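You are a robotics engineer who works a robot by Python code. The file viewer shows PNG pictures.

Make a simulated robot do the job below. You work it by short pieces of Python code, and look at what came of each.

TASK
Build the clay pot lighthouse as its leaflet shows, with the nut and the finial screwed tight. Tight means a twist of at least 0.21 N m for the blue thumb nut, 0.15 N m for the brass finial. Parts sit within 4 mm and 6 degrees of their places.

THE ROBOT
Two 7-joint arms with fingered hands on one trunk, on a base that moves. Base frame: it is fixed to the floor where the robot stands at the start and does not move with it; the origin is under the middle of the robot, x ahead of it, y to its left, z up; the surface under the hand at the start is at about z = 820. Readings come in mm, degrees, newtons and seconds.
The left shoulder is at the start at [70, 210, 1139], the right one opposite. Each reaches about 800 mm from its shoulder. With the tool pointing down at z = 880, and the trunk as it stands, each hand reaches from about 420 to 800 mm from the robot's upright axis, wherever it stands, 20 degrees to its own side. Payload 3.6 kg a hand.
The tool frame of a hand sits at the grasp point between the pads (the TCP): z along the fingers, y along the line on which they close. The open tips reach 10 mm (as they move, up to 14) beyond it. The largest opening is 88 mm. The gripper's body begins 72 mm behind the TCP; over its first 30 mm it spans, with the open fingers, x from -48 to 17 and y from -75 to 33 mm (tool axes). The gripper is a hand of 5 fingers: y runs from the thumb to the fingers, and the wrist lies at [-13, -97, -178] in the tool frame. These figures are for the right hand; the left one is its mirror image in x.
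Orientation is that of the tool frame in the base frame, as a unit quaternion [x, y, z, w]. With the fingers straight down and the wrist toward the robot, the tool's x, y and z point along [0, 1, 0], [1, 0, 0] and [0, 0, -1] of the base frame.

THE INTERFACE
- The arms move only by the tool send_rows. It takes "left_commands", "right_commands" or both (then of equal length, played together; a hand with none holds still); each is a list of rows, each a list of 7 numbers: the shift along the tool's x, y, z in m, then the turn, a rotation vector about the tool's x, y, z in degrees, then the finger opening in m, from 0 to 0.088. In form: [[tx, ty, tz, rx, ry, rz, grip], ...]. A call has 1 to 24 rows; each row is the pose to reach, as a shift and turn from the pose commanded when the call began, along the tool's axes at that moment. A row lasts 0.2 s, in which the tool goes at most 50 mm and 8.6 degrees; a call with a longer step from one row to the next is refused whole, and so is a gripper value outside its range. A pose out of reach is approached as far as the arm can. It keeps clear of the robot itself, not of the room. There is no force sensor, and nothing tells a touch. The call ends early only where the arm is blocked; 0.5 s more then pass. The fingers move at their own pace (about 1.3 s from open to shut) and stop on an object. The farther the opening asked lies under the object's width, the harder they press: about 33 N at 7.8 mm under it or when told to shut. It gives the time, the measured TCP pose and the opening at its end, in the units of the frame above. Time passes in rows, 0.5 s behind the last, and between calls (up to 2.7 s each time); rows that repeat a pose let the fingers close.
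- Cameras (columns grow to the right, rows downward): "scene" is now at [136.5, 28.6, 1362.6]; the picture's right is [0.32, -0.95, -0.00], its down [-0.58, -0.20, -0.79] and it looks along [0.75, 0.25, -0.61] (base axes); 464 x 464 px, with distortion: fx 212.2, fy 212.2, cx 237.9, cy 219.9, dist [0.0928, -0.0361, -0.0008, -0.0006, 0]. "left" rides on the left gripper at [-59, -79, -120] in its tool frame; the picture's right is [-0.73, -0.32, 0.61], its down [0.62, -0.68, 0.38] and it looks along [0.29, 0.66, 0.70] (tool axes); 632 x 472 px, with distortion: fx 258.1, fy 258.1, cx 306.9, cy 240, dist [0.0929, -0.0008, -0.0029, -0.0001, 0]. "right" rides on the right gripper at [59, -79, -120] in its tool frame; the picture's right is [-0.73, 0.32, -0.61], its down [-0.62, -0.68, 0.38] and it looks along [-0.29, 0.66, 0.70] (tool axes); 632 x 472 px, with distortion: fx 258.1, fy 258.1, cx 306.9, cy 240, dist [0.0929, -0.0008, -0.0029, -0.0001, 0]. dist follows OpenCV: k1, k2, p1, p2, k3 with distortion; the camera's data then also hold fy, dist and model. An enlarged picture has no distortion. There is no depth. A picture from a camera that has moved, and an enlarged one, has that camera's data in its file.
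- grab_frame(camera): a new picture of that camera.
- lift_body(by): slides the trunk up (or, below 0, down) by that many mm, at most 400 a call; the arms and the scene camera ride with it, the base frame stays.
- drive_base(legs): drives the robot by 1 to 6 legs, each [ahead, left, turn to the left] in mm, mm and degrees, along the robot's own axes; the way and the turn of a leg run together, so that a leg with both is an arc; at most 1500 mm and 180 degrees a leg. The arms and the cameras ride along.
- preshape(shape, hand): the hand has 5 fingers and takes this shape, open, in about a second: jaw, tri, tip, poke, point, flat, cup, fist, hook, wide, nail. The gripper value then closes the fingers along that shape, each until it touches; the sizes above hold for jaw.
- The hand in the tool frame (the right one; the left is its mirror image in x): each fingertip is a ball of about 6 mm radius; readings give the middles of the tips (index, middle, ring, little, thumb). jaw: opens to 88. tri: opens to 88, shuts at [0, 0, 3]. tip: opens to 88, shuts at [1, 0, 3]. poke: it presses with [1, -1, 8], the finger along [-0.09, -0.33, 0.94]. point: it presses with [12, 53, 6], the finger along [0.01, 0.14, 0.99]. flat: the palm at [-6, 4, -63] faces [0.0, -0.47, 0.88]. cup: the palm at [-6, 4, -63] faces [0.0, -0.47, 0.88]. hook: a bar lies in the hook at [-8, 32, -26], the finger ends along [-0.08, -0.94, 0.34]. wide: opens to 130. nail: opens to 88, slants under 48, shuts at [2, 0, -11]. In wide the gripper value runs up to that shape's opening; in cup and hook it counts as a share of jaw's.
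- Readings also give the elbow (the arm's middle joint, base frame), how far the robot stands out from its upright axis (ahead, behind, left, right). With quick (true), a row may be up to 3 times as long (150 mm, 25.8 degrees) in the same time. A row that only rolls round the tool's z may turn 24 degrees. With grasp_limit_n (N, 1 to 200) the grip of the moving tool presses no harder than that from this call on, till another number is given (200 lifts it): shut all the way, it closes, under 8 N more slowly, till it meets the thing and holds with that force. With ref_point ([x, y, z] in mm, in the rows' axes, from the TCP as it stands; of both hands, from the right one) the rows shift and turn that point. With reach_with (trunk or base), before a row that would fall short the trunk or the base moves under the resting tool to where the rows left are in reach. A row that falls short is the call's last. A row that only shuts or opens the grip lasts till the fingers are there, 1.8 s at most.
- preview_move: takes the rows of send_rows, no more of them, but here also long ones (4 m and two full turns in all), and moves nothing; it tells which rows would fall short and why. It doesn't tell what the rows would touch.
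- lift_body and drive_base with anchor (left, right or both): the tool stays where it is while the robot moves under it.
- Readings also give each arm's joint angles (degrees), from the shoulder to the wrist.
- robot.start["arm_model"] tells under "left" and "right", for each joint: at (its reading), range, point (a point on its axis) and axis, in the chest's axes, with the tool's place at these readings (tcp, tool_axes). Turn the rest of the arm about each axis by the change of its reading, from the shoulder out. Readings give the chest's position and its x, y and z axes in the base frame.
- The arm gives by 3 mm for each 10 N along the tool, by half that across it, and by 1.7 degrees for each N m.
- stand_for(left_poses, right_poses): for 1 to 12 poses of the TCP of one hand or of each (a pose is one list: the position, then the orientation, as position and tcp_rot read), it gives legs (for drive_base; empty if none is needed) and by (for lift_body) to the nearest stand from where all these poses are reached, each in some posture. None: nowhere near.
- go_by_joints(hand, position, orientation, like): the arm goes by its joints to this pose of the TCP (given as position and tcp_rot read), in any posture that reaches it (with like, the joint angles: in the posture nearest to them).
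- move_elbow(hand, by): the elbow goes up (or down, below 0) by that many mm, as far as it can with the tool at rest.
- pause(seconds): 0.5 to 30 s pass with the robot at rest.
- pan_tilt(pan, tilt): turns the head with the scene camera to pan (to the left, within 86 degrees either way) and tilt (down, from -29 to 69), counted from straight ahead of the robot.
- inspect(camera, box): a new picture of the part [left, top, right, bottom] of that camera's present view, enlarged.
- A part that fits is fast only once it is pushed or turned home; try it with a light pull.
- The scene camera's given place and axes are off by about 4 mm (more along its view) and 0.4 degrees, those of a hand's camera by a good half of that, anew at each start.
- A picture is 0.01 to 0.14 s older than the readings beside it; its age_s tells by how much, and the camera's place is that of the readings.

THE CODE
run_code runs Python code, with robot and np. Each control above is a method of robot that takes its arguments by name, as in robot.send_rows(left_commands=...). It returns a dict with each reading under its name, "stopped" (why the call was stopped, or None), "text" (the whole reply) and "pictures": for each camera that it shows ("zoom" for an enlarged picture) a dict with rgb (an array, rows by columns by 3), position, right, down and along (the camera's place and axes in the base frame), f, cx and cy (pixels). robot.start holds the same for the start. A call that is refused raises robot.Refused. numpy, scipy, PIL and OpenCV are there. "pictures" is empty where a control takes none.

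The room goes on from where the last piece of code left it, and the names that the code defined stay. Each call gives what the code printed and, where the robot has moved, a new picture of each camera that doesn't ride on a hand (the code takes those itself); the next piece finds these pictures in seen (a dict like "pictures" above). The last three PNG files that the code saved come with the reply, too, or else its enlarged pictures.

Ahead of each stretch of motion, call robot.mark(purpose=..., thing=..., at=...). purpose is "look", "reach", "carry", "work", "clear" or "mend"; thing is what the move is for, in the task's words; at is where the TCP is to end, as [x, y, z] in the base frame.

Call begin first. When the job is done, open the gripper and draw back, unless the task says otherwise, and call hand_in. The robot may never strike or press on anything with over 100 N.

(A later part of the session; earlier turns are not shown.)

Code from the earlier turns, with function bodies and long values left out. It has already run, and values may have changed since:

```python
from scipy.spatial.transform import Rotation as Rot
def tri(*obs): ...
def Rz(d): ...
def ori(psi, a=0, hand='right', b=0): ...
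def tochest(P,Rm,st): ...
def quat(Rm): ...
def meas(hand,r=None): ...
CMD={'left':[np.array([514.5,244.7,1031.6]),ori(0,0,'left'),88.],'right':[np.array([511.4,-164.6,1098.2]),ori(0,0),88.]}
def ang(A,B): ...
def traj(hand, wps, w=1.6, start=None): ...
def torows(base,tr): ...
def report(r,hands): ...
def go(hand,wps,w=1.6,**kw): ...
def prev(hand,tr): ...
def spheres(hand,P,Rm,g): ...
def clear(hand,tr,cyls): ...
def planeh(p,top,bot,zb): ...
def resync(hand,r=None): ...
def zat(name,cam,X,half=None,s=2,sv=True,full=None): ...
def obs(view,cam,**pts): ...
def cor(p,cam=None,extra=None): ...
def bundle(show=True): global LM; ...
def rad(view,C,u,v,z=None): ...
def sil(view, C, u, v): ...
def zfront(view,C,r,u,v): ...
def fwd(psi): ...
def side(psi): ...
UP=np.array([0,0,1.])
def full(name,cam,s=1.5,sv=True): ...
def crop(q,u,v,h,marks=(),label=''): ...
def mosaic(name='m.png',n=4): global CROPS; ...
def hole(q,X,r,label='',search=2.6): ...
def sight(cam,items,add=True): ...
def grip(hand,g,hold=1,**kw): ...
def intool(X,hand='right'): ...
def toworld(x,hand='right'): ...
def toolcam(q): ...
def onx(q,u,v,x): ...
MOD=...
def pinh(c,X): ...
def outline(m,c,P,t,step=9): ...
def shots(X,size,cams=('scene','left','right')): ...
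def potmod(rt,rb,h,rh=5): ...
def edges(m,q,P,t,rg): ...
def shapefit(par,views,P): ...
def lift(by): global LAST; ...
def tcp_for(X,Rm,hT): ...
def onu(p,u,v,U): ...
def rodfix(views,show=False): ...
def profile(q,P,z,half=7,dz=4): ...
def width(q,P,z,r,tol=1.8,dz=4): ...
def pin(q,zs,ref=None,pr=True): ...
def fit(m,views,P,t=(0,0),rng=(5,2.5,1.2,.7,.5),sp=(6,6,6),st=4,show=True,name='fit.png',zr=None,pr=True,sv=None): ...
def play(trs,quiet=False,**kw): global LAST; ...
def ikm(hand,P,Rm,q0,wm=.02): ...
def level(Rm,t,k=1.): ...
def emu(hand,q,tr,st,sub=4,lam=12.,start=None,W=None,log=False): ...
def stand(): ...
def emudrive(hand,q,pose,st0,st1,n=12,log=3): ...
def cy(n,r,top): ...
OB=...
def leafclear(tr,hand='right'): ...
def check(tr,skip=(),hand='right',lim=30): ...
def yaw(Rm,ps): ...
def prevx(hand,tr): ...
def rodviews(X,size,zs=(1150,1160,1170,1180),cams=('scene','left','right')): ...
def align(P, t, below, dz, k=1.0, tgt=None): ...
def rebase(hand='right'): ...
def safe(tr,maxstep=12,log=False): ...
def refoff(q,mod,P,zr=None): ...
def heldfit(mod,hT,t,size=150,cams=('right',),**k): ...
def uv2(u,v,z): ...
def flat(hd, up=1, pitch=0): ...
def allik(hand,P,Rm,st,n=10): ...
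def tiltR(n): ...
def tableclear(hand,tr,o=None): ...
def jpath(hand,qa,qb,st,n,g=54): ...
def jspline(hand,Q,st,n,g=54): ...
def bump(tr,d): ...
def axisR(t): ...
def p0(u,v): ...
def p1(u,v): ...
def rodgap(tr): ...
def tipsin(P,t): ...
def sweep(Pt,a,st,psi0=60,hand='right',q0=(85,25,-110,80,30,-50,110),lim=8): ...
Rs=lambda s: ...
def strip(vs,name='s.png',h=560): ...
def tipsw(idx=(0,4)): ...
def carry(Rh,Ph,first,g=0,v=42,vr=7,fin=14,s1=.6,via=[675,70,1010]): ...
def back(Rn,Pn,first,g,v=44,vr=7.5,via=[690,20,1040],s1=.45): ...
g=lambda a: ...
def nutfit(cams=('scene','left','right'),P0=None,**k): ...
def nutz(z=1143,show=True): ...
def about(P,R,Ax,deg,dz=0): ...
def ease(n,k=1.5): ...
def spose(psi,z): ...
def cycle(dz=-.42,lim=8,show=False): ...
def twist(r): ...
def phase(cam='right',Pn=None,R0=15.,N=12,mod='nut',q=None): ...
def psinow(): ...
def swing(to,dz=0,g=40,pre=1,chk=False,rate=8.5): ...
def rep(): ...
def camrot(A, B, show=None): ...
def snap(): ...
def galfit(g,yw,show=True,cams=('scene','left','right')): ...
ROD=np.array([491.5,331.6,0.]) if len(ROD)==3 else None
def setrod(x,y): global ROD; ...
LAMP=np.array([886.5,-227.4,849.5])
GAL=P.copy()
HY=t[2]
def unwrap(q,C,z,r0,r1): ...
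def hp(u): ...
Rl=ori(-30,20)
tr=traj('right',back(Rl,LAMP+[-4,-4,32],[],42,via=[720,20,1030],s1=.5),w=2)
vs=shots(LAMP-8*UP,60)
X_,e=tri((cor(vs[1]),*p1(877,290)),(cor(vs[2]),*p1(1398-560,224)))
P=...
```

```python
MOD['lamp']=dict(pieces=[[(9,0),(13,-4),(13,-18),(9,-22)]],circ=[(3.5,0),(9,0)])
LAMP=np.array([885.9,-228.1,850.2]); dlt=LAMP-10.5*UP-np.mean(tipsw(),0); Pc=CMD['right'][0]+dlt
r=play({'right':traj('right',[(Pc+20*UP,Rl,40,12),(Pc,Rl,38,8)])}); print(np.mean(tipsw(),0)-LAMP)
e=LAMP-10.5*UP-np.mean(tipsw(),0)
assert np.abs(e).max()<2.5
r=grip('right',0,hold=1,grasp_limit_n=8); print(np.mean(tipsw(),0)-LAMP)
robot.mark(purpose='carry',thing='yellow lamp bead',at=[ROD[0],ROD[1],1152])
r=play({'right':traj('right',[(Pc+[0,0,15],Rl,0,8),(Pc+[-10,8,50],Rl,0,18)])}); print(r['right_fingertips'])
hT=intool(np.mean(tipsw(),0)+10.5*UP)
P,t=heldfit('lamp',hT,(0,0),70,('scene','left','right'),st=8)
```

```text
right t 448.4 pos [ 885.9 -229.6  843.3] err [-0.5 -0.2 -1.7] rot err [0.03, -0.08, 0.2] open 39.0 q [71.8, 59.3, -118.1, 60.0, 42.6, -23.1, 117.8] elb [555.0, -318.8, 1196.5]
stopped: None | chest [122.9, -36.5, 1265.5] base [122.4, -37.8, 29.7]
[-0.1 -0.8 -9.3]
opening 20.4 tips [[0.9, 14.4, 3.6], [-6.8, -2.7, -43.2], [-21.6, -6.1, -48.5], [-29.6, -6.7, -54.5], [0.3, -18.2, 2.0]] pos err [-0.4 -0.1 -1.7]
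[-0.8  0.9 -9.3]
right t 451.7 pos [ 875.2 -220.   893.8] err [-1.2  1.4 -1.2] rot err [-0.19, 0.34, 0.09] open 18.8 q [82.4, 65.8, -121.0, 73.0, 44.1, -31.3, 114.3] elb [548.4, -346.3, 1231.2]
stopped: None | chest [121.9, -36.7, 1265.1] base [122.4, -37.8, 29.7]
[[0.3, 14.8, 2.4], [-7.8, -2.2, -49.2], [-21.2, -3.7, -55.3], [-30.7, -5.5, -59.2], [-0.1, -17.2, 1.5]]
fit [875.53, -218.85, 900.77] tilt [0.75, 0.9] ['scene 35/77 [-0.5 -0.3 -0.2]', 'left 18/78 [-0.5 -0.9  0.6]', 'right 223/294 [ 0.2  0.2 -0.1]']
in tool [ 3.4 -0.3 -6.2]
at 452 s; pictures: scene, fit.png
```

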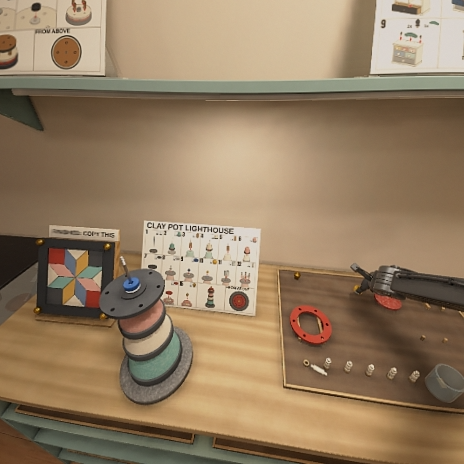

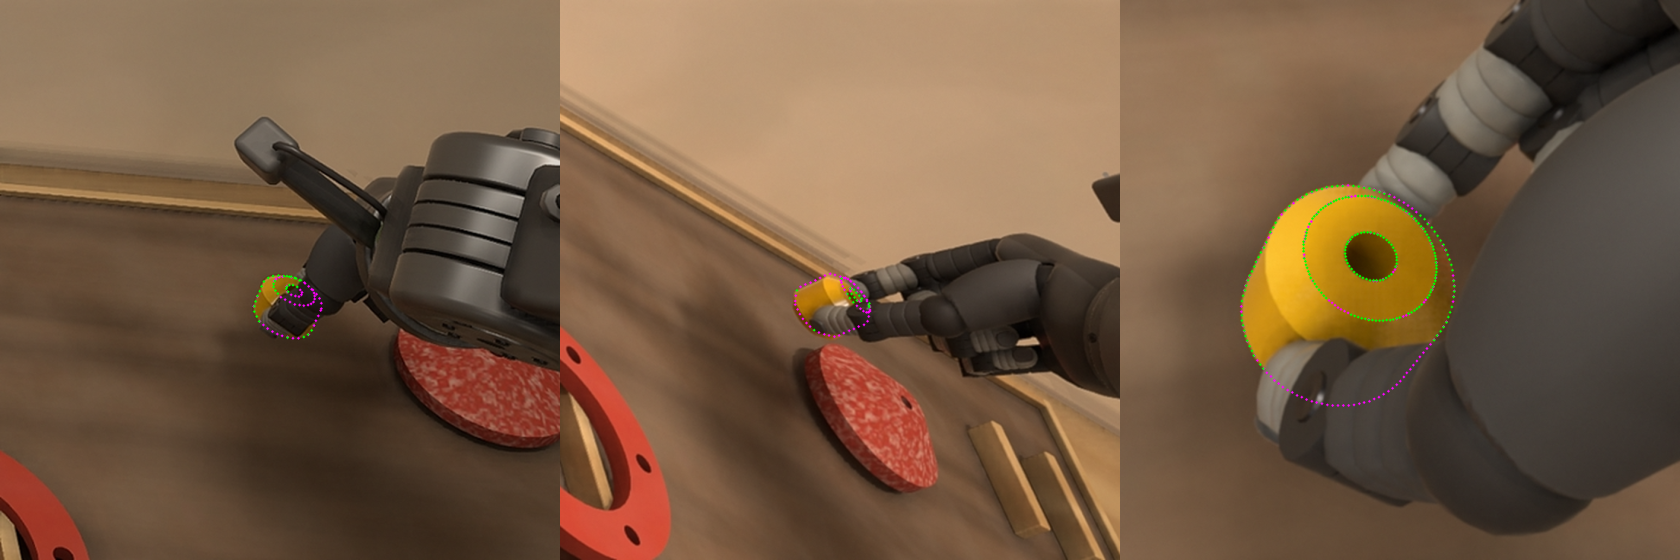

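```python
hT=intool(P); Rh=ori(60,21); Ph=tcp_for([ROD[0],ROD[1],1241],Rh,hT)
def carry(Rh,Ph,first,g=0,v=42,vr=7,fin=14,s1=.6,via=[675,60,1020]):
    Rc=CMD['right'][1]; rv=Rot.from_matrix(Rh@Rc.T).as_rotvec(); Rs=lambda s:Rot.from_rotvec(rv*s).as_matrix()@Rc
    return first+[(via,Rs(s1),g,v,vr),([ROD[0]+72,ROD[1]-100,Ph[2]-30],Rs(.95),g,v,vr),(Ph+[18,-30,8],Rh,g,28,vr),(Ph,Rh,g,fin,vr)]
tr=traj('right',carry(Rh,Ph,[([845,-180,930],None,0,30)]),w=2.2); check(tr,lim=60); safe(tr,16,log=5)
r=play({'right':tr}); print(r['right_fingertips'])
vs=rodviews(toworld(hT)-14*UP,70,zs=(1160,1170,1180)); 
P,t=fit('lamp',vs,toworld(hT),(0,0),st=8,rng=(5,2.5,1.2,.7,.5)); print(intool(P),P-[ROD[0],ROD[1],1241])
```

```text
near: {'lamp': 37, 'rod': 12} leaflet/wall (70, 121) floor 57
   [  83.   66. -121.   75.   43.  -33.  115.] err 0 step 2 [ 543. -352. 1233.]
   [  92.   71. -119.  104.   38.  -44.  109.] err 0 step 5 [ 532. -372. 1257.]
   [ 101.   61. -118.  116.   50.  -41.   90.] err 0 step 4 [ 561. -324. 1284.]
   [ 113.   41. -109.  110.   84.  -44.   65.] err 0 step 7 [ 577. -229. 1356.]
   [116.  20. -99.  93. 101. -49.  53.] err 0 step 4 [ 558. -121. 1392.]
   [115.  12. -99.  87. 100. -49.  55.] err 0 step 1 [ 545.  -82. 1393.]
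emu step 7.4 err 0.0 end [115.  12. -99.  87. 100. -49.  55.]
25 rows; every row is in reach
right t 458.2 pos [ 491.7  331.1 1234.3] err [-1.3 -1.5  0.3] rot err [-0.13, 0.16, -0.16] open 19.0 q [115.4, 13.1, -98.3, 88.1, 99.6, -49.4, 55.6] elb [547.7, -84.0, 1392.8]
stopped: None | chest [121.4, -33.7, 1262.9] base [122.4, -37.8, 29.7]
[[0.3, 14.8, 2.4], [-7.8, -2.2, -49.2], [-21.2, -3.7, -55.3], [-30.7, -5.5, -59.2], [-0.1, -17.2, 1.5]]
pin scene 0.57 n 3 spread 0.0
pin left 0.25 n 3 spread 0.03
pin right -0.63 n 1 spread 0.0
fit [490.46, 331.71, 1239.6] tilt [-0.53, 1.77] ['scene 92/139 [0.1 0.4 0.5]', 'left 54/104 [0.5 0.1 0.5]', 'right 230/313 [-0.3 -0.2 -0.5]']
[ 3.2 -0.1 -4.4] [-1.5 -1.1 -1.4]
at 458 s; pictures: scene, fit.png
```

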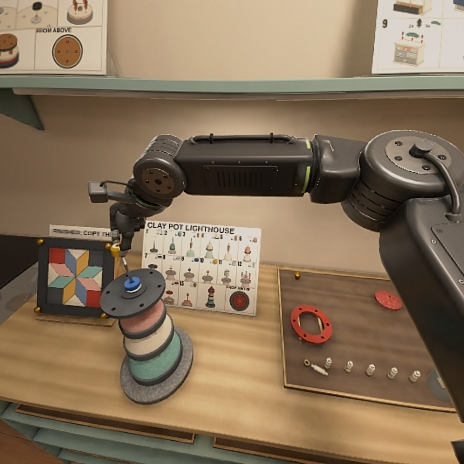

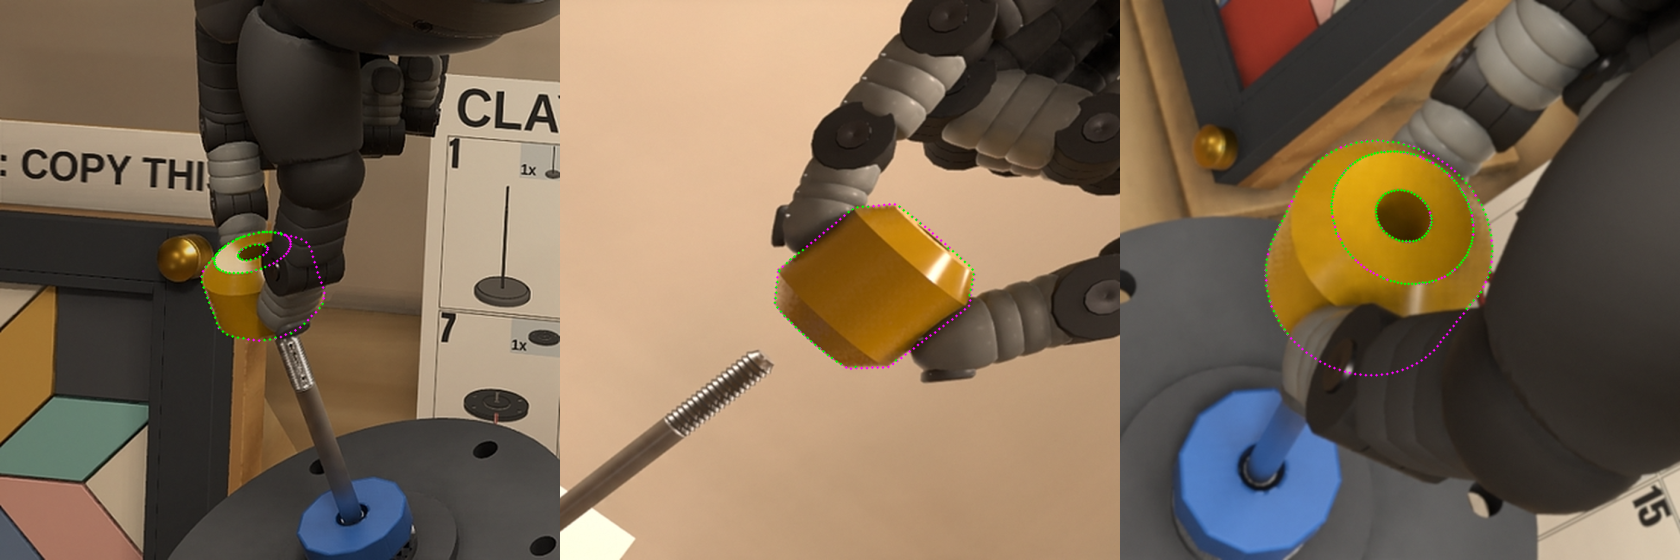

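```python
hT=intool(P); P1,R1=align(P,t,22,5.0)
r=play({'right':traj('right',[(P1,R1,0,4,4)])})
vs=rodviews(toworld(hT)-14*UP,70,zs=(1160,1170,1180)); 
P,t=fit('lamp',vs,toworld(hT),(0,0),st=8,rng=(3,2,1.2,.7,.5)); print(intool(P),P+axisR(t)@[0,0,-22]-[ROD[0],ROD[1],1210])
```

```text
right t 459.1 pos [ 494.2  333.9 1228.7] err [-0.5  0.2 -0.4] rot err [-0.24, 0.25, -0.07] open 19.0 q [116.6, 12.8, -100.4, 88.9, 98.5, -47.5, 56.6] elb [545.3, -80.8, 1394.4]
stopped: None | chest [121.2, -34.5, 1262.7] base [122.4, -37.8, 29.7]
pin scene 0.45 n 3 spread 0.0
pin left 0.15 n 3 spread 0.02
pin right 0.26 n 2 spread 0.03
fit [492.06, 333.68, 1234.77] tilt [-0.09, 0.31] ['scene 89/140 [-0.2  0.2  0.1]', 'left 127/192 [ 0.4 -0.5  0.3]', 'right 252/316 [-0.1  0.2 -0.2]']
[ 3.7 -1.2 -5.1] [-0.1  0.8  2.8]
at 459 s; pictures: scene, fit.png
```

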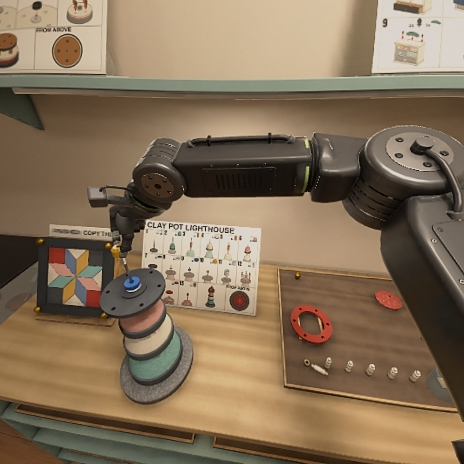

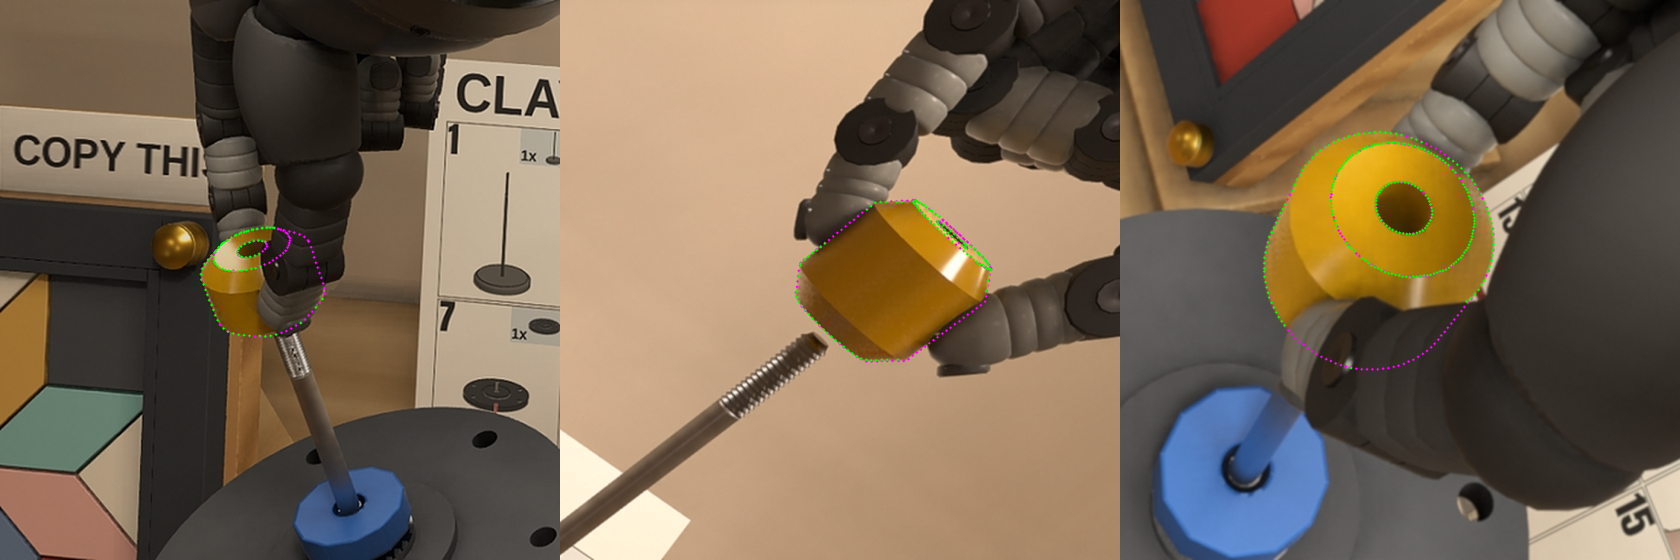

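```python
hT=intool(P); P1=CMD['right'][0]+[0.1,-0.6,0]; z0=P[2]
r=play({'right':traj('right',[(P1-1.5*UP,R1,0,2),(P1-11*UP,R1,0,3)])})
vs=rodviews(toworld(hT)-14*UP,70,zs=(1160,1170,1180)); 
P,t=fit('lamp',vs,toworld(hT),(0,0),st=8,rng=(3,2,1.2,.7,.5)); print(intool(P),P+axisR(t)@[0,0,-22]-[ROD[0],ROD[1],1210])
```

```text
right t 460.7 pos [ 493.   333.  1217.7] err [-1.8 -0.1 -0.4] rot err [-0.17, -0.01, 0.01] open 19.0 q [115.8, 13.0, -101.1, 90.0, 96.9, -46.4, 57.8] elb [549.7, -82.5, 1391.6]
stopped: None | chest [121.2, -34.5, 1262.7] base [122.4, -37.8, 29.7]
pin scene 0.5 n 3 spread 0.0
pin left 0.2 n 3 spread 0.05
pin right -0.53 n 2 spread 2.1
fit [492.36, 332.62, 1224.75] tilt [-0.03, 0.02] ['scene 87/138 [-0.7  0.5 -0.1]', 'left 138/191 [ 0.4 -0.1 -0.2]', 'right 247/316 [ 0.2 -0.2  0.2]']
[ 2.7 -0.5 -6.5] [ 0.4 -0.2 -7.2]
at 461 s; pictures: scene, fit.png
```

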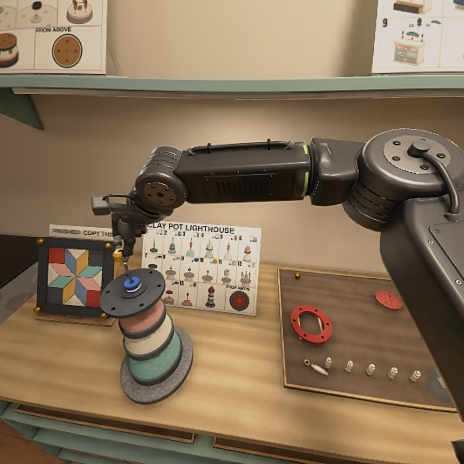

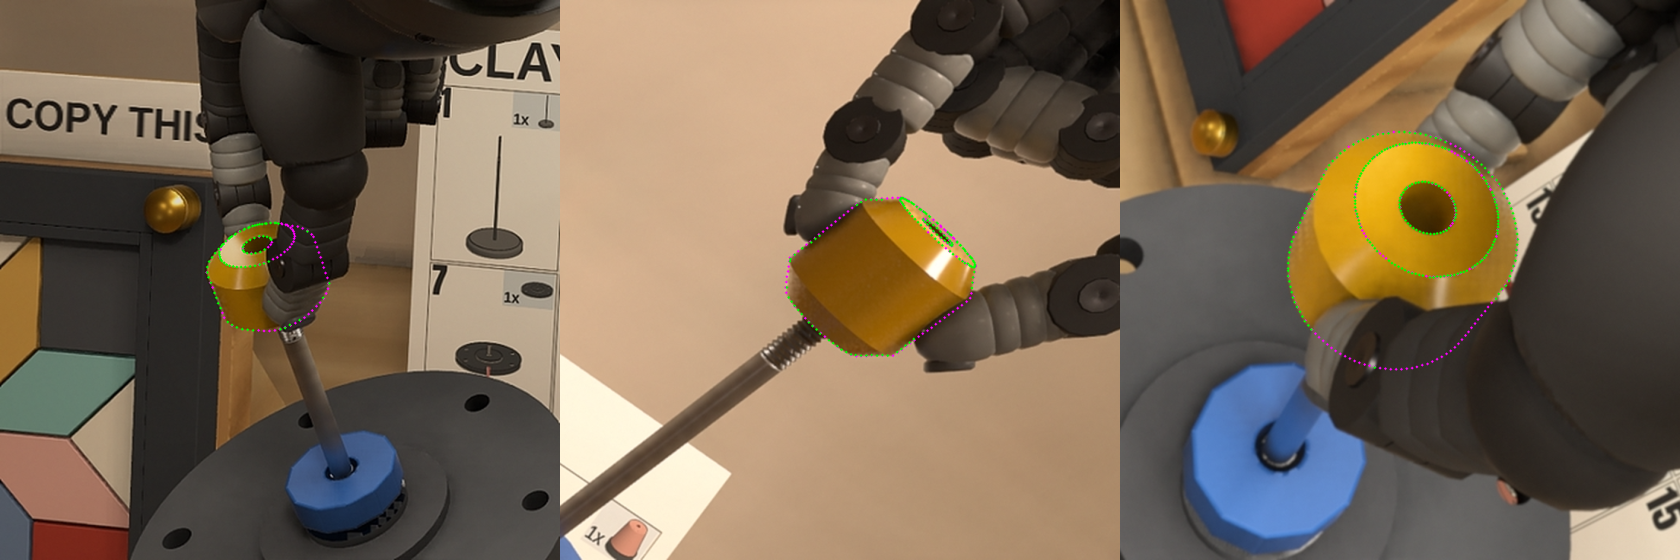

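```python
hT=intool(P); P1=CMD['right'][0]+[-0.3,0.1,0]; z0=P[2]
r=play({'right':traj('right',[(P1+(1168-z0)*UP,R1,0,14),(P1+(1162-z0)*UP,R1,0,4)])})
vs=rodviews(toworld(hT)-8*UP,70,zs=(1172,1178,1184)); 
P,t=fit('lamp',vs,toworld(hT),(0,0),st=8,rng=(3,2,1.2,.7,.5)); print(intool(P),P+axisR(t)@[0,0,-22]-[ROD[0],ROD[1],0])
```

```text
right t 462.7 pos [ 493.2  332.  1155.7] err [-1.3 -1.2  0.4] rot err [-0.17, -0.01, 0.01] open 19.0 q [111.4, 12.8, -106.4, 93.6, 87.6, -40.0, 64.5] elb [556.7, -77.2, 1367.3]
stopped: None | chest [121.6, -33.6, 1264.5] base [122.4, -37.8, 29.7]
pin scene 0.65 n 3 spread 0.02
pin left 0.1 n 3 spread 0.12
pin right 0.02 n 2 spread 0.0
fit [491.34, 332.75, 1162.17] tilt [-0.03, 0.17] ['scene 79/127 [0. 0. 0.]', 'left 102/174 [0.3 0.1 0. ]', 'right 203/307 [-0.1 -0.1 -0. ]']
[ 4.  -0.1 -5.4] [  -0.7   -0.1 1140.2]
at 463 s; pictures: scene, fit.png
```

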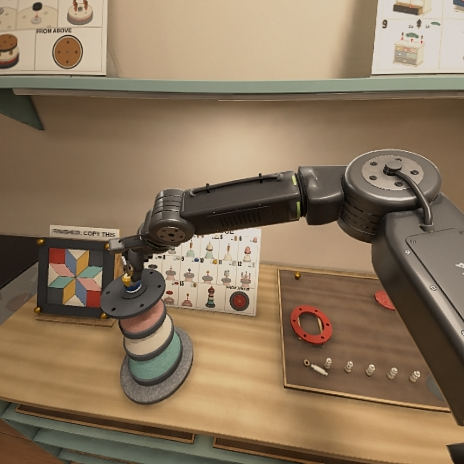

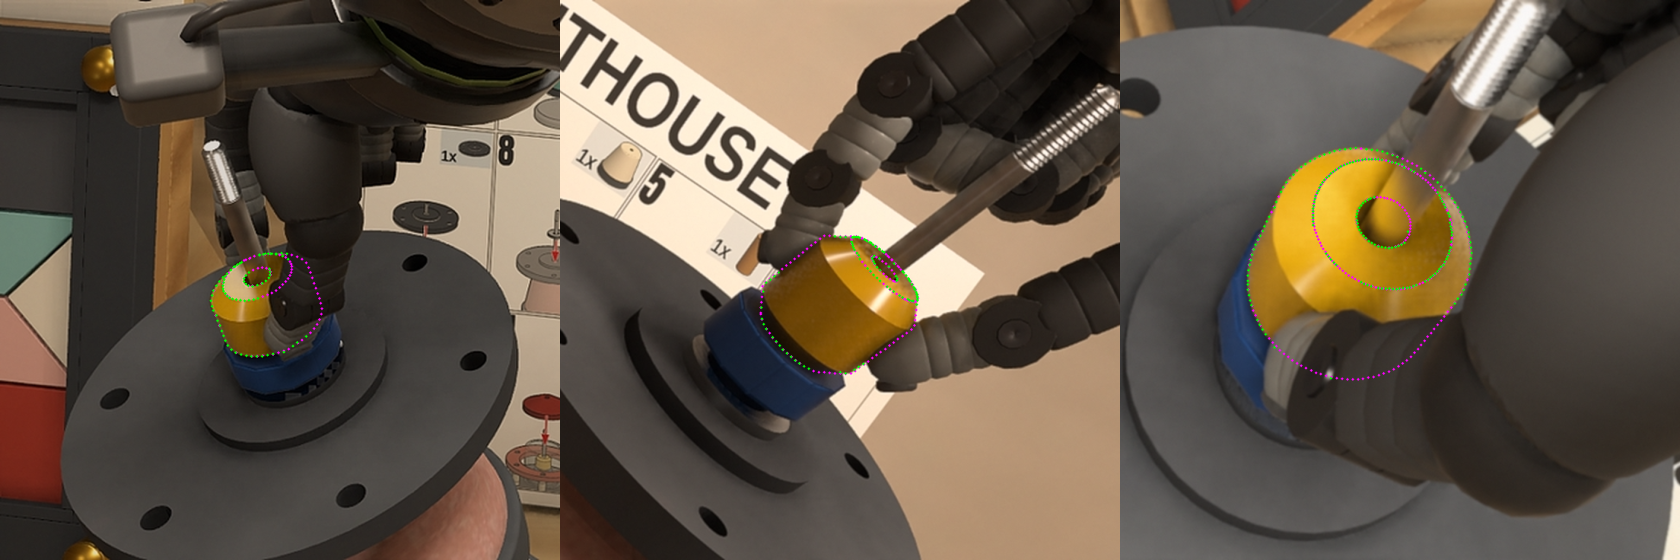

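```python
GLASS=np.array([669,-399,886.]); Rg=ori(-25,0); Pc,Rc,_=CMD['right']; d=Rz(-30)@[1,0,0]
OB['lamp']=(ROD[0],ROD[1],13,1140,1162); OB.pop('nut',None)
tr=traj('right',back(Rg,GLASS+[0,0,50],[(Pc+d*14+14*UP,Rc,42,12),(Pc+d*70+40*UP,Rc,42,30)],80,via=[670,0,1050]),start=[Pc,Rc,42],w=2)
check(tr[3:],lim=50); safe(tr,14,log=5)
robot.mark(purpose='clear',thing='yellow lamp bead',at=(Pc+d*70+40*UP).tolist())
r=grip('right',42); assert r['right_opening']<46
robot.mark(purpose='reach',thing='glass cylinder',at=GLASS.tolist())
r=play({'right':tr})
r=robot.preshape(shape='tri',hand='right'); LAST=r; CMD['right'][2]=88; print(r['right_opening'],r['right_fingertips'])
P,t=galfit(GAL,56,False,('scene','left'))
vs=shots(GLASS-25*UP,110); strip(vs)
```

```text
near: {'glass': 42, 'lamp': 39, 'rod': 42} leaflet/wall (81, 240) floor 98
   [ 112.   13. -106.   94.   88.  -40.   64.] err 0 step 1 [ 555.  -82. 1370.]
   [ 114.   28. -107.   99.   92.  -44.   56.] err 0 step 5 [ 573. -160. 1371.]
   [ 116.   55. -121.  120.   68.  -49.   78.] err 0 step 5 [ 561. -304. 1337.]
   [ 116.   87. -131.  129.   50.  -60.   79.] err 0 step 7 [ 473. -432. 1264.]
   [ 112.  116. -129.  122.   39.  -61.   69.] err 0 step 4 [ 342. -485. 1206.]
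   [ 111.  121. -129.  114.   36.  -57.   69.] err 0 step 1 [ 317. -487. 1199.]
emu step 7.4 err 0.0 end [ 111.  121. -129.  114.   36.  -57.   69.]
24 rows; every row is in reach
opening 42.3 tips [[-0.5, 26.5, 3.1], [-6.9, -2.7, -40.1], [-21.4, -5.5, -46.5], [-31.8, -7.0, -53.8], [0.1, -28.0, 2.4]] pos err [ 0.2 -0.6 -1.3]
right t 469.9 pos [ 667.7 -401.4  936.1] err [-1.3 -2.4  0.1] rot err [0.25, 0.03, 0.19] open 79.4 q [103.1, 117.7, -126.4, 113.9, 35.8, -53.8, 74.2] elb [329.4, -487.5, 1221.8]
stopped: None | chest [121.2, -37.5, 1264.9] base [122.4, -37.8, 29.7]
79.5 [[6.9, 48.6, 2.3], [-8.0, 47.6, 2.7], [-21.4, -5.5, -46.5], [-30.1, -7.0, -52.0], [0.1, -50.3, 0.8]]
fit [492.2, 333.27, 1123.44] tilt [-0.11, 0.08, 55.88] ['scene 321/490 [-1.2 -0.4  0.2]', 'left 326/461 [ 1.1  0.3 -0.2]']
at 471 s; pictures: scene, s.png
```

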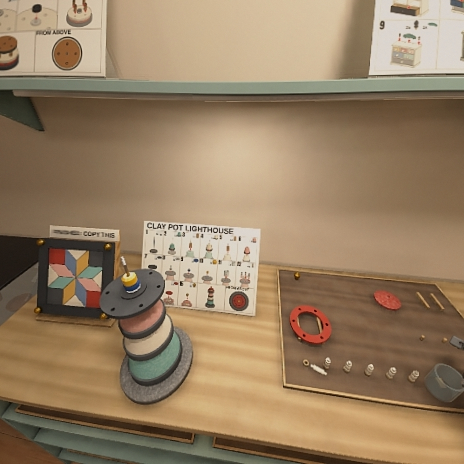

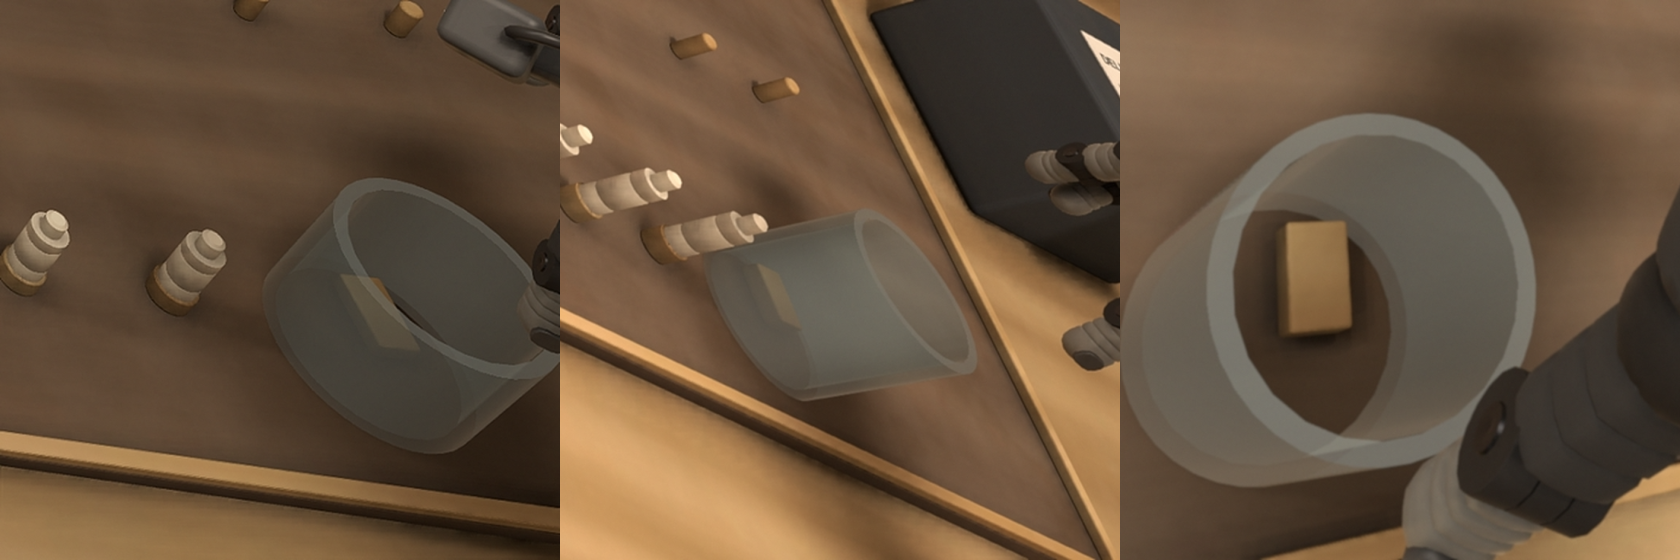

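```python
X_,e=tri((cor(vs[1]),*p1(915,292)),(cor(vs[2]),*p1(1371-560,288)),(cor(vs[0]),*p0(452,280))); print(X_,e)
for r_ in (30,31,32):
  for h_ in (54,57,60):
    MOD['glass']=dict(pieces=[[(r_,0),(r_,-h_)]],circ=[(r_-4,0),(r_,0)])
    print(r_,h_,end=' '); P,t=fit('glass',vs,X_,(0,0),st=.3,show=False)
```

```text
[ 658.9 -388.   887. ] [2.0, 1.0, 2.5]
30 54 fit [658.93, -386.81, 891.97] tilt [0.13, -0.02] ['scene 147/326 [-1.5  0.8 -0.8]', 'left 92/297 [ 0.3  2.3 -2.9]', 'right 434/632 [ 0.3 -0.6  0.8]']
30 57 fit [658.99, -386.86, 891.77] tilt [-0.19, -0.03] ['scene 116/330 [-1.5  0.9 -0.9]', 'left 100/300 [ 0.4  2.  -3. ]', 'right 483/633 [ 0.3 -0.6  0.8]']
30 60 fit [659.18, -387.06, 891.35] tilt [-0.65, -0.11] ['scene 154/329 [-1.2  0.7 -1.1]', 'left 120/303 [ 0.5  1.9 -2.9]', 'right 466/633 [ 0.2 -0.5  0.9]']
31 54 fit [660.95, -389.74, 886.63] tilt [-0.1, 0.09] ['scene 227/324 [-0.5 -0.2 -1.3]', 'left 219/305 [1.9 0.9 0.1]', 'right 377/631 [-0.2 -0.1  0.3]']
31 57 fit [660.75, -389.48, 886.97] tilt [0.11, 0.18] ['scene 234/327 [-0.9  0.2 -0.7]', 'left 161/308 [1.6 1.3 0.1]', 'right 435/633 [-0.  -0.3  0.2]']
31 60 fit [661.06, -389.9, 886.41] tilt [-0.18, 0.02] ['scene 227/327 [-0.4 -0.2 -1.3]', 'left 208/311 [2.1 0.5 0.1]', 'right 403/633 [-0.2 -0.1  0.3]']
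32 54 fit [662.41, -392.41, 882.1] tilt [0.41, 0.32] ['scene 118/324 [-0.1 -0.6 -0.6]', 'left 118/312 [ 1.9 -0.4  3.2]', 'right 325/631 [-0.3  0.2 -0.5]']
32 57 fit [662.31, -392.26, 882.31] tilt [0.56, 0.36] ['scene 148/326 [-0.2 -0.6 -0.5]', 'left 114/315 [ 1.8 -0.2  3.1]', 'right 346/633 [-0.2  0.1 -0.5]']
32 60 fit [662.59, -392.65, 881.74] tilt [0.28, 0.25] ['scene 102/327 [-0.1 -0.6 -0.6]', 'left 122/318 [ 1.9 -0.6  3.4]', 'right 357/633 [-0.3  0.2 -0.5]']
at 471 s; pictures: none, as the robot has not moved
```

```python
MOD['glass']=dict(pieces=[[(31,0),(31,-58)]],circ=[(27,0),(31,0)])
P,t=fit('glass',vs,[660.8,-389.6,886.6],(0,0),st=.3); GLASS=P.copy(); print(intool(P))
```

```text
fit [660.83, -389.56, 886.8] tilt [-0.01, 0.09] ['scene 287/326 [-0.6 -0.1 -1.2]', 'left 241/309 [1.3 1.7 0.4]', 'right 429/633 [-0.1 -0.3  0.2]']
[  7.3 -11.5  48.9]
at 471 s; pictures: fit.png
```

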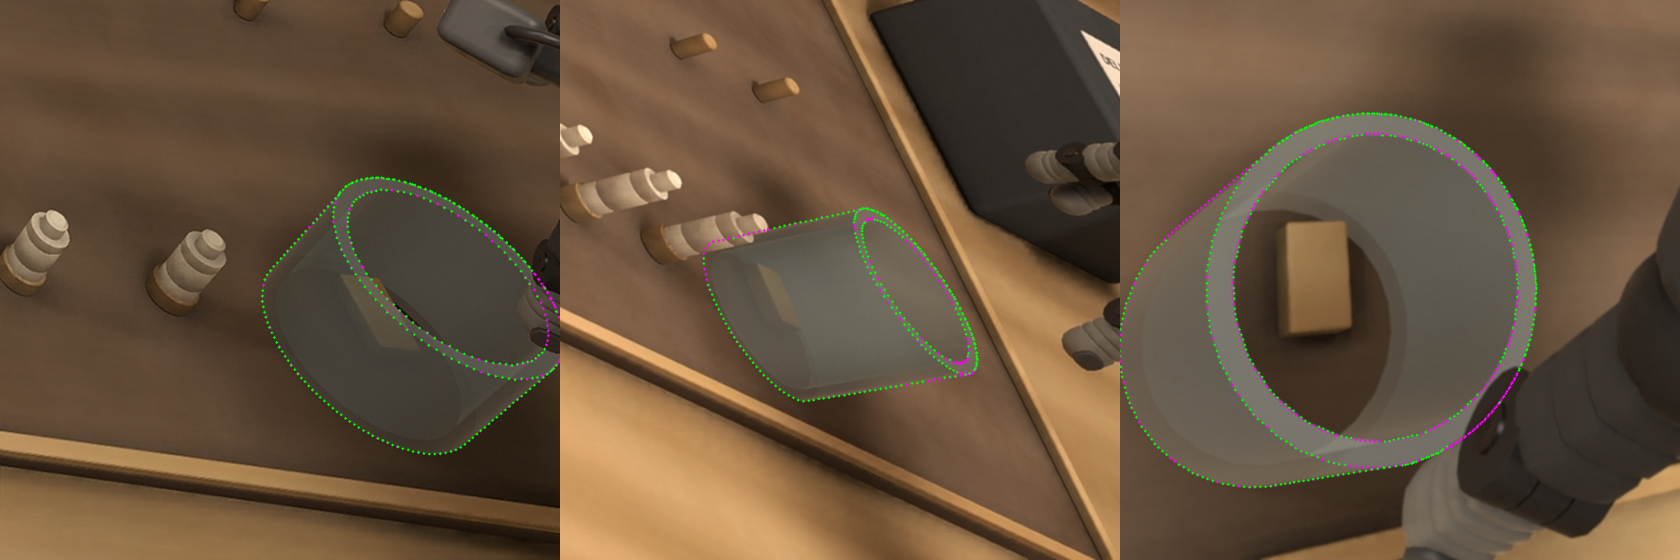

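```python
off=CMD['right'][0]-meas('right')[0]; Pc=tcp_for(GLASS-13*UP,Rg,np.array([-0.2,-0.8,2.3]))+off*.7
tr=traj('right',[(Pc+32*UP,Rg,82,16),(Pc,Rg,80,10)]); safe(tr); r=play({'right':tr}); print(intool(GLASS),r['right_fingertips'])
r=grip('right',0,hold=1,grasp_limit_n=10)
robot.mark(purpose='carry',thing='glass cylinder',at=[ROD[0],ROD[1],1168])
hT=intool(GLASS)
r=play({'right':traj('right',[(Pc+[0,0,18],Rg,0,8),(Pc+[4,0,65],Rg,0,20)])}); print(r['right_fingertips'])
vs=shots(toworld(hT)-25*UP,110); P,t=fit('glass',vs,toworld(hT),(0,0),st=6); print(intool(P))
```

```text
emu step 3.3 err 0.0 end [ 109.  113. -143.  109.   25.  -48.   87.]
7 rows; every row is in reach
right t 473.5 pos [ 662.1 -387.7  876.2] err [-0.1  0.5 -0.1] rot err [0.1, 0.06, 0.19] open 80.9 q [98.3, 108.5, -137.6, 109.4, 23.9, -46.1, 94.6] elb [371.3, -481.0, 1232.9]
stopped: None | chest [121.4, -37.4, 1265.0] base [122.4, -37.8, 29.7]
[ -2.2  -0.4 -10.6] [[6.5, 47.3, 3.5], [-6.7, 45.8, 2.3], [-21.4, -5.5, -46.5], [-30.1, -7.0, -52.0], [0.2, -47.3, 2.2]]
opening 56.8 tips [[8.3, 34.1, 3.8], [-7.9, 34.6, 3.7], [-21.1, -6.1, -48.4], [-30.5, -7.8, -52.2], [0.0, -35.1, 3.2]] pos err [ 0.   0.7 -0.4]
right t 477.1 pos [ 668.  -387.6  942.2] err [1.8 0.6 0.9] rot err [0.25, 0.03, 0.19] open 55.8 q [85.4, 113.0, -115.4, 116.5, 35.3, -51.2, 84.7] elb [349.8, -486.9, 1262.2]
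stopped: None | chest [120.7, -35.9, 1261.8] base [122.4, -37.8, 29.7]
[[6.9, 33.9, 4.0], [-7.9, 34.6, 3.7], [-21.7, -5.7, -53.4], [-30.9, -5.8, -58.3], [-0.1, -35.1, 3.1]]
fit [665.72, -387.74, 952.15] tilt [-0.2, 0.17] ['scene 178/211 [-0.9 -1.3 -0.8]', 'left 193/327 [1.4 0.9 0.2]', 'right 269/634 [-0.   0.2  0.2]']
[-1.1 -2.  -9.9]
at 477 s; pictures: scene, fit.png
```

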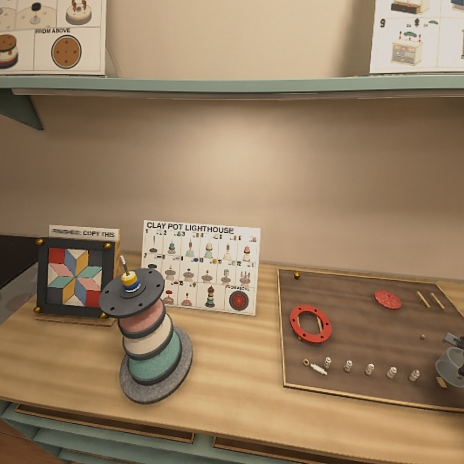

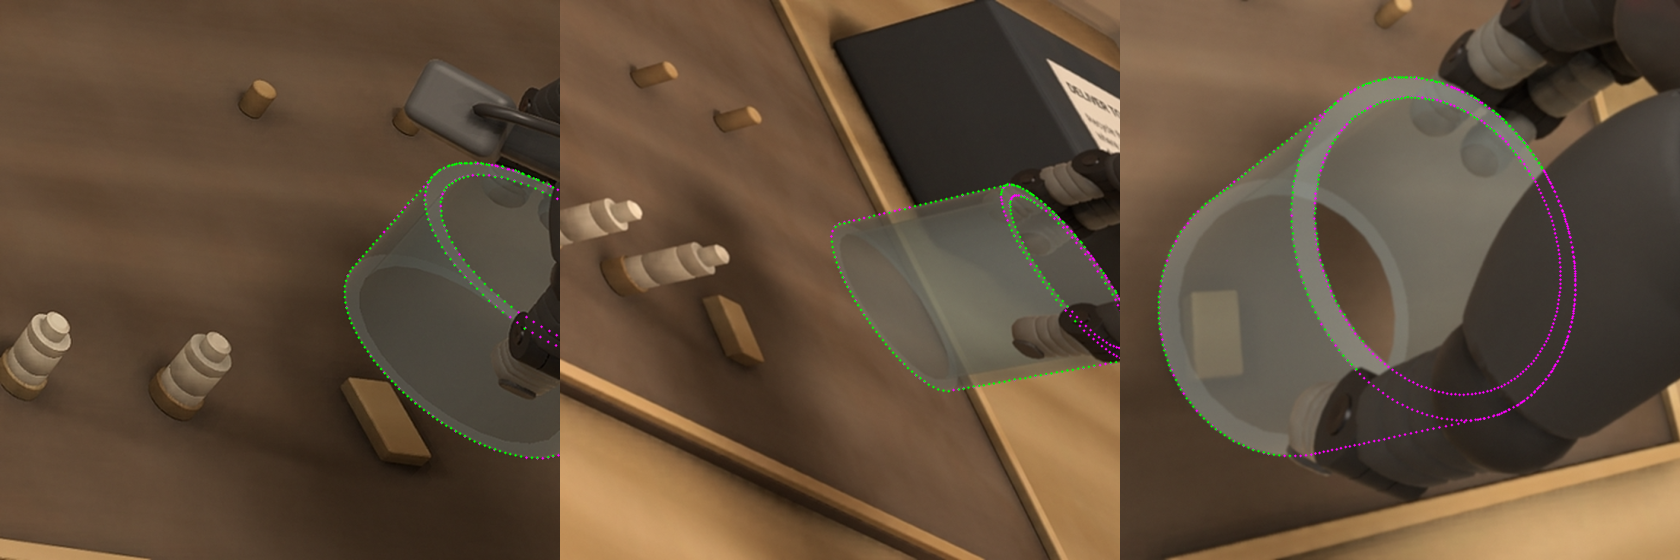

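```python
hT=intool(P); OB.pop('glass'); Rh=ori(60,0); Ph=tcp_for([ROD[0],ROD[1],1280],Rh,hT)
Rc=CMD['right'][1]; rv=Rot.from_matrix(Rh@Rc.T).as_rotvec(); Rs=lambda s:Rot.from_rotvec(rv*s).as_matrix()@Rc
wp=[([690,-290,965],Rs(.15),0,32,7),([670,30,1070],Rs(.65),0,42,7),([ROD[0]+80,ROD[1]-110,1245],Rs(.95),0,40,7),(Ph+[25,-35,4],Rh,0,28,7),(Ph+[0,0,0],Rh,0,18,7),(Ph-92*UP,Rh,0,20,7)]
tr=traj('right',wp,w=1.8); check(tr,lim=60); safe(tr,16,log=4)
print([(round(float(np.hypot(*(Pp+Rm@hT-ROD)[:2]))),round(float((Pp+Rm@hT)[2]-58))) for Pp,Rm,g in tr[-16:]])
```

```text
near: {'lamp': 6, 'rod': -7, 'tower3': 59, 'gal': 48, 'boss': 44} leaflet/wall (99, 251) floor 106
   [  85.  112. -115.  117.   35.  -52.   84.] err 0 step 1 [ 350. -489. 1257.]
   [  88.  101. -110.  124.   38.  -59.   80.] err 0 step 3 [ 409. -469. 1253.]
   [  92.   82. -105.  129.   46.  -67.   76.] err 0 step 6 [ 496. -412. 1258.]
   [  98.   58. -100.  122.   58.  -69.   68.] err 0 step 5 [ 567. -310. 1284.]
   [107.  39. -92. 112.  74. -73.  59.] err 0 step 5 [ 583. -215. 1337.]
   [112.  19. -86.  94.  84. -75.  51.] err 0 step 4 [ 562. -116. 1377.]
   [114.   5. -85.  81.  84. -75.  51.] err 0 step 3 [ 527.  -44. 1388.]
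   [108.   5. -91.  87.  78. -70.  57.] err 0 step 2 [ 537.  -38. 1358.]
   [106.   5. -92.  88.  75. -68.  59.] err 0 step 1 [ 540.  -38. 1348.]
emu step 6.2 err 0.0 end [106.   5. -92.  88.  75. -68.  59.]
31 rows; every row is in reach
[(241, 1113), (211, 1137), (180, 1162), (150, 1185), (122, 1201), (96, 1210), (69, 1218), (45, 1224), (25, 1224), (9, 1221), (1, 1210), (0, 1191), (0, 1171), (0, 1152), (0, 1136), (0, 1130)]
at 477 s; pictures: scene
```

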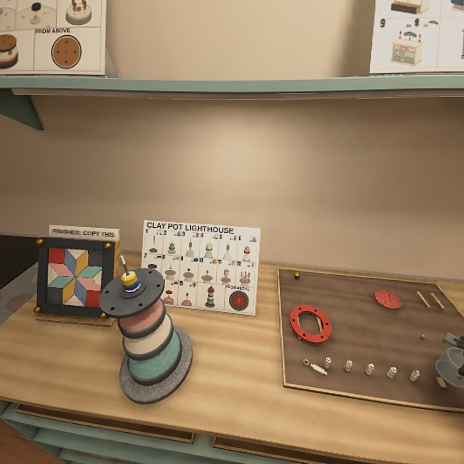

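```python
wp[-1]=(Ph-55*UP,Rh,0,20,7); tr=traj('right',wp,w=1.8); safe(tr,16)
r=play({'right':tr}); print(r['right_fingertips'])
def galviews(X,size,cams=('scene','left','right')):
    # views corrected so that the gallery disc lies at GAL in each
    ref=shots(GAL,150,cams); vs=shots(X,size,cams); out=[]
    for q,rf in zip(vs,ref):
        c=cor(rf); w=GAL-c['position']; w/=np.linalg.norm(w)
        Pg,_=fit('gal',[rf],GAL,(0,0,HY),rng=(3,1.5,.7,.5),st=.05,sp=(1.5,1.5,1.5),sv=[[.01]*3],show=False,pr=False)
        e=Pg-GAL; print('ref',q['cam'],e.round(2).tolist()); q=dict(q); q['position']=np.array(q['position'])-e; out.append(q)
    return out
GAL=np.array([492.0,333.0,1123.5]); HY=55.9
MOD['gal']['circ']=[c for c in MOD['gal']['circ'] if len(c)>2]; print(MOD['gal'])
vs=galviews(toworld(hT)-35*UP,130); P,t=fit('glass',vs,toworld(hT),(0,0),st=6,sv=[[.3]*3]*3); print(intool(P),P+axisR(t)@[0,0,-58]-GAL)
```

```text
emu step 6.3 err 0.0 end [109.   4. -89.  86.  79. -71.  56.]
29 rows; every row is in reach
right t 484.6 pos [ 491.5  334.7 1213.1] err [-0.6 -0.4 -2. ] rot err [0.03, 0.11, -0.02] open 55.0 q [116.5, 4.5, -97.9, 86.5, 86.2, -63.6, 57.4] elb [524.4, -40.6, 1399.1]
stopped: None | chest [121.4, -34.0, 1263.9] base [122.4, -37.8, 29.7]
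[[6.9, 33.9, 4.0], [-7.9, 34.6, 3.7], [-20.5, -3.6, -55.8], [-30.8, -5.1, -59.8], [-0.7, -34.0, 3.6]]
{'pieces': [[(62, -4), (62, -14)]], 'circ': [(3.75, -4, np.float64(51.2), np.float64(0.0)), (3.75, -4, np.float64(25.60000000000001), np.float64(44.34050067376326)), (3.75, -4, np.float64(-25.59999999999999), np.float64(44.340500673763266)), (3.75, -4, np.float64(-51.2), np.float64(6.270191611634449e-15)), (3.75, -4, np.float64(-25.600000000000023), np.float64(-44.340500673763245)), (3.75, -4, np.float64(25.60000000000001), np.float64(-44.34050067376326))]}
ref scene [-0.95, -0.3, -0.09]
ref left [0.82, -0.49, -0.84]
ref right [-0.32, -0.48, 0.22]
fit [492.5, 335.8, 1223.91] tilt [-0.41, -0.25] ['scene 369/505 [ 0.1  0.1 -0.2]', 'left 340/487 [-0.   0.1  0.1]', 'right 268/603 [-0.  -0.2  0.2]']
[ -0.3   1.4 -10.8] [ 0.8  2.4 42.4]
at 485 s; pictures: scene, fit.png
```

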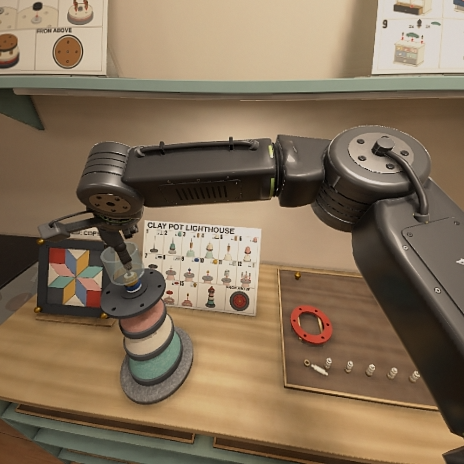

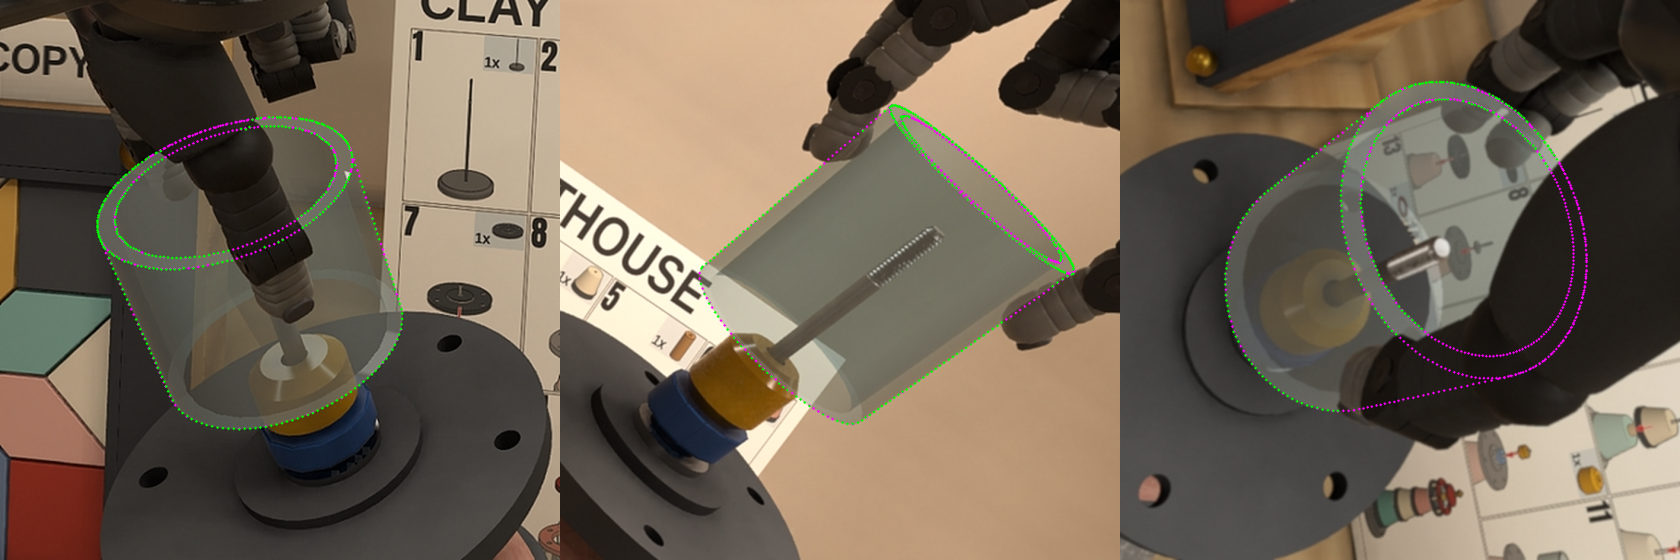

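```python
hT=intool(P); P1,R1=align(P,t,58,39.4,tgt=GAL)
r=play({'right':traj('right',[(P1+25*UP,R1,0,12),(P1,R1,0,12)])})
vs=galviews(toworld(hT)-35*UP,130); P,t=fit('glass',vs,toworld(hT),(0,0),st=6,sv=[[.3]*3]*3); print(intool(P),P+axisR(t)@[0,0,-58]-GAL)
```

```text
right t 486.1 pos [ 490.2  333.5 1175.9] err [-1.4  1.1  0.2] rot err [-0.1, 0.02, -0.02] open 55.0 q [114.1, 5.0, -101.4, 90.1, 81.7, -60.0, 62.1] elb [530.9, -41.3, 1386.4]
stopped: None | chest [121.0, -33.6, 1263.7] base [122.4, -37.8, 29.7]
ref scene [-0.97, -0.26, -0.11]
ref left [0.61, -0.44, -0.86]
ref right [0.69, 0.34, 0.63]
fit [491.69, 333.44, 1185.22] tilt [-0.04, -0.07] ['scene 337/491 [ 0.3 -0.  -0.1]', 'left 408/521 [-0.1  0.   0. ]', 'right 261/604 [-0.2 -0.   0.1]']
[-1.3  0.7 -9.3] [-0.2  0.4  3.7]
at 486 s; pictures: scene, fit.png
```

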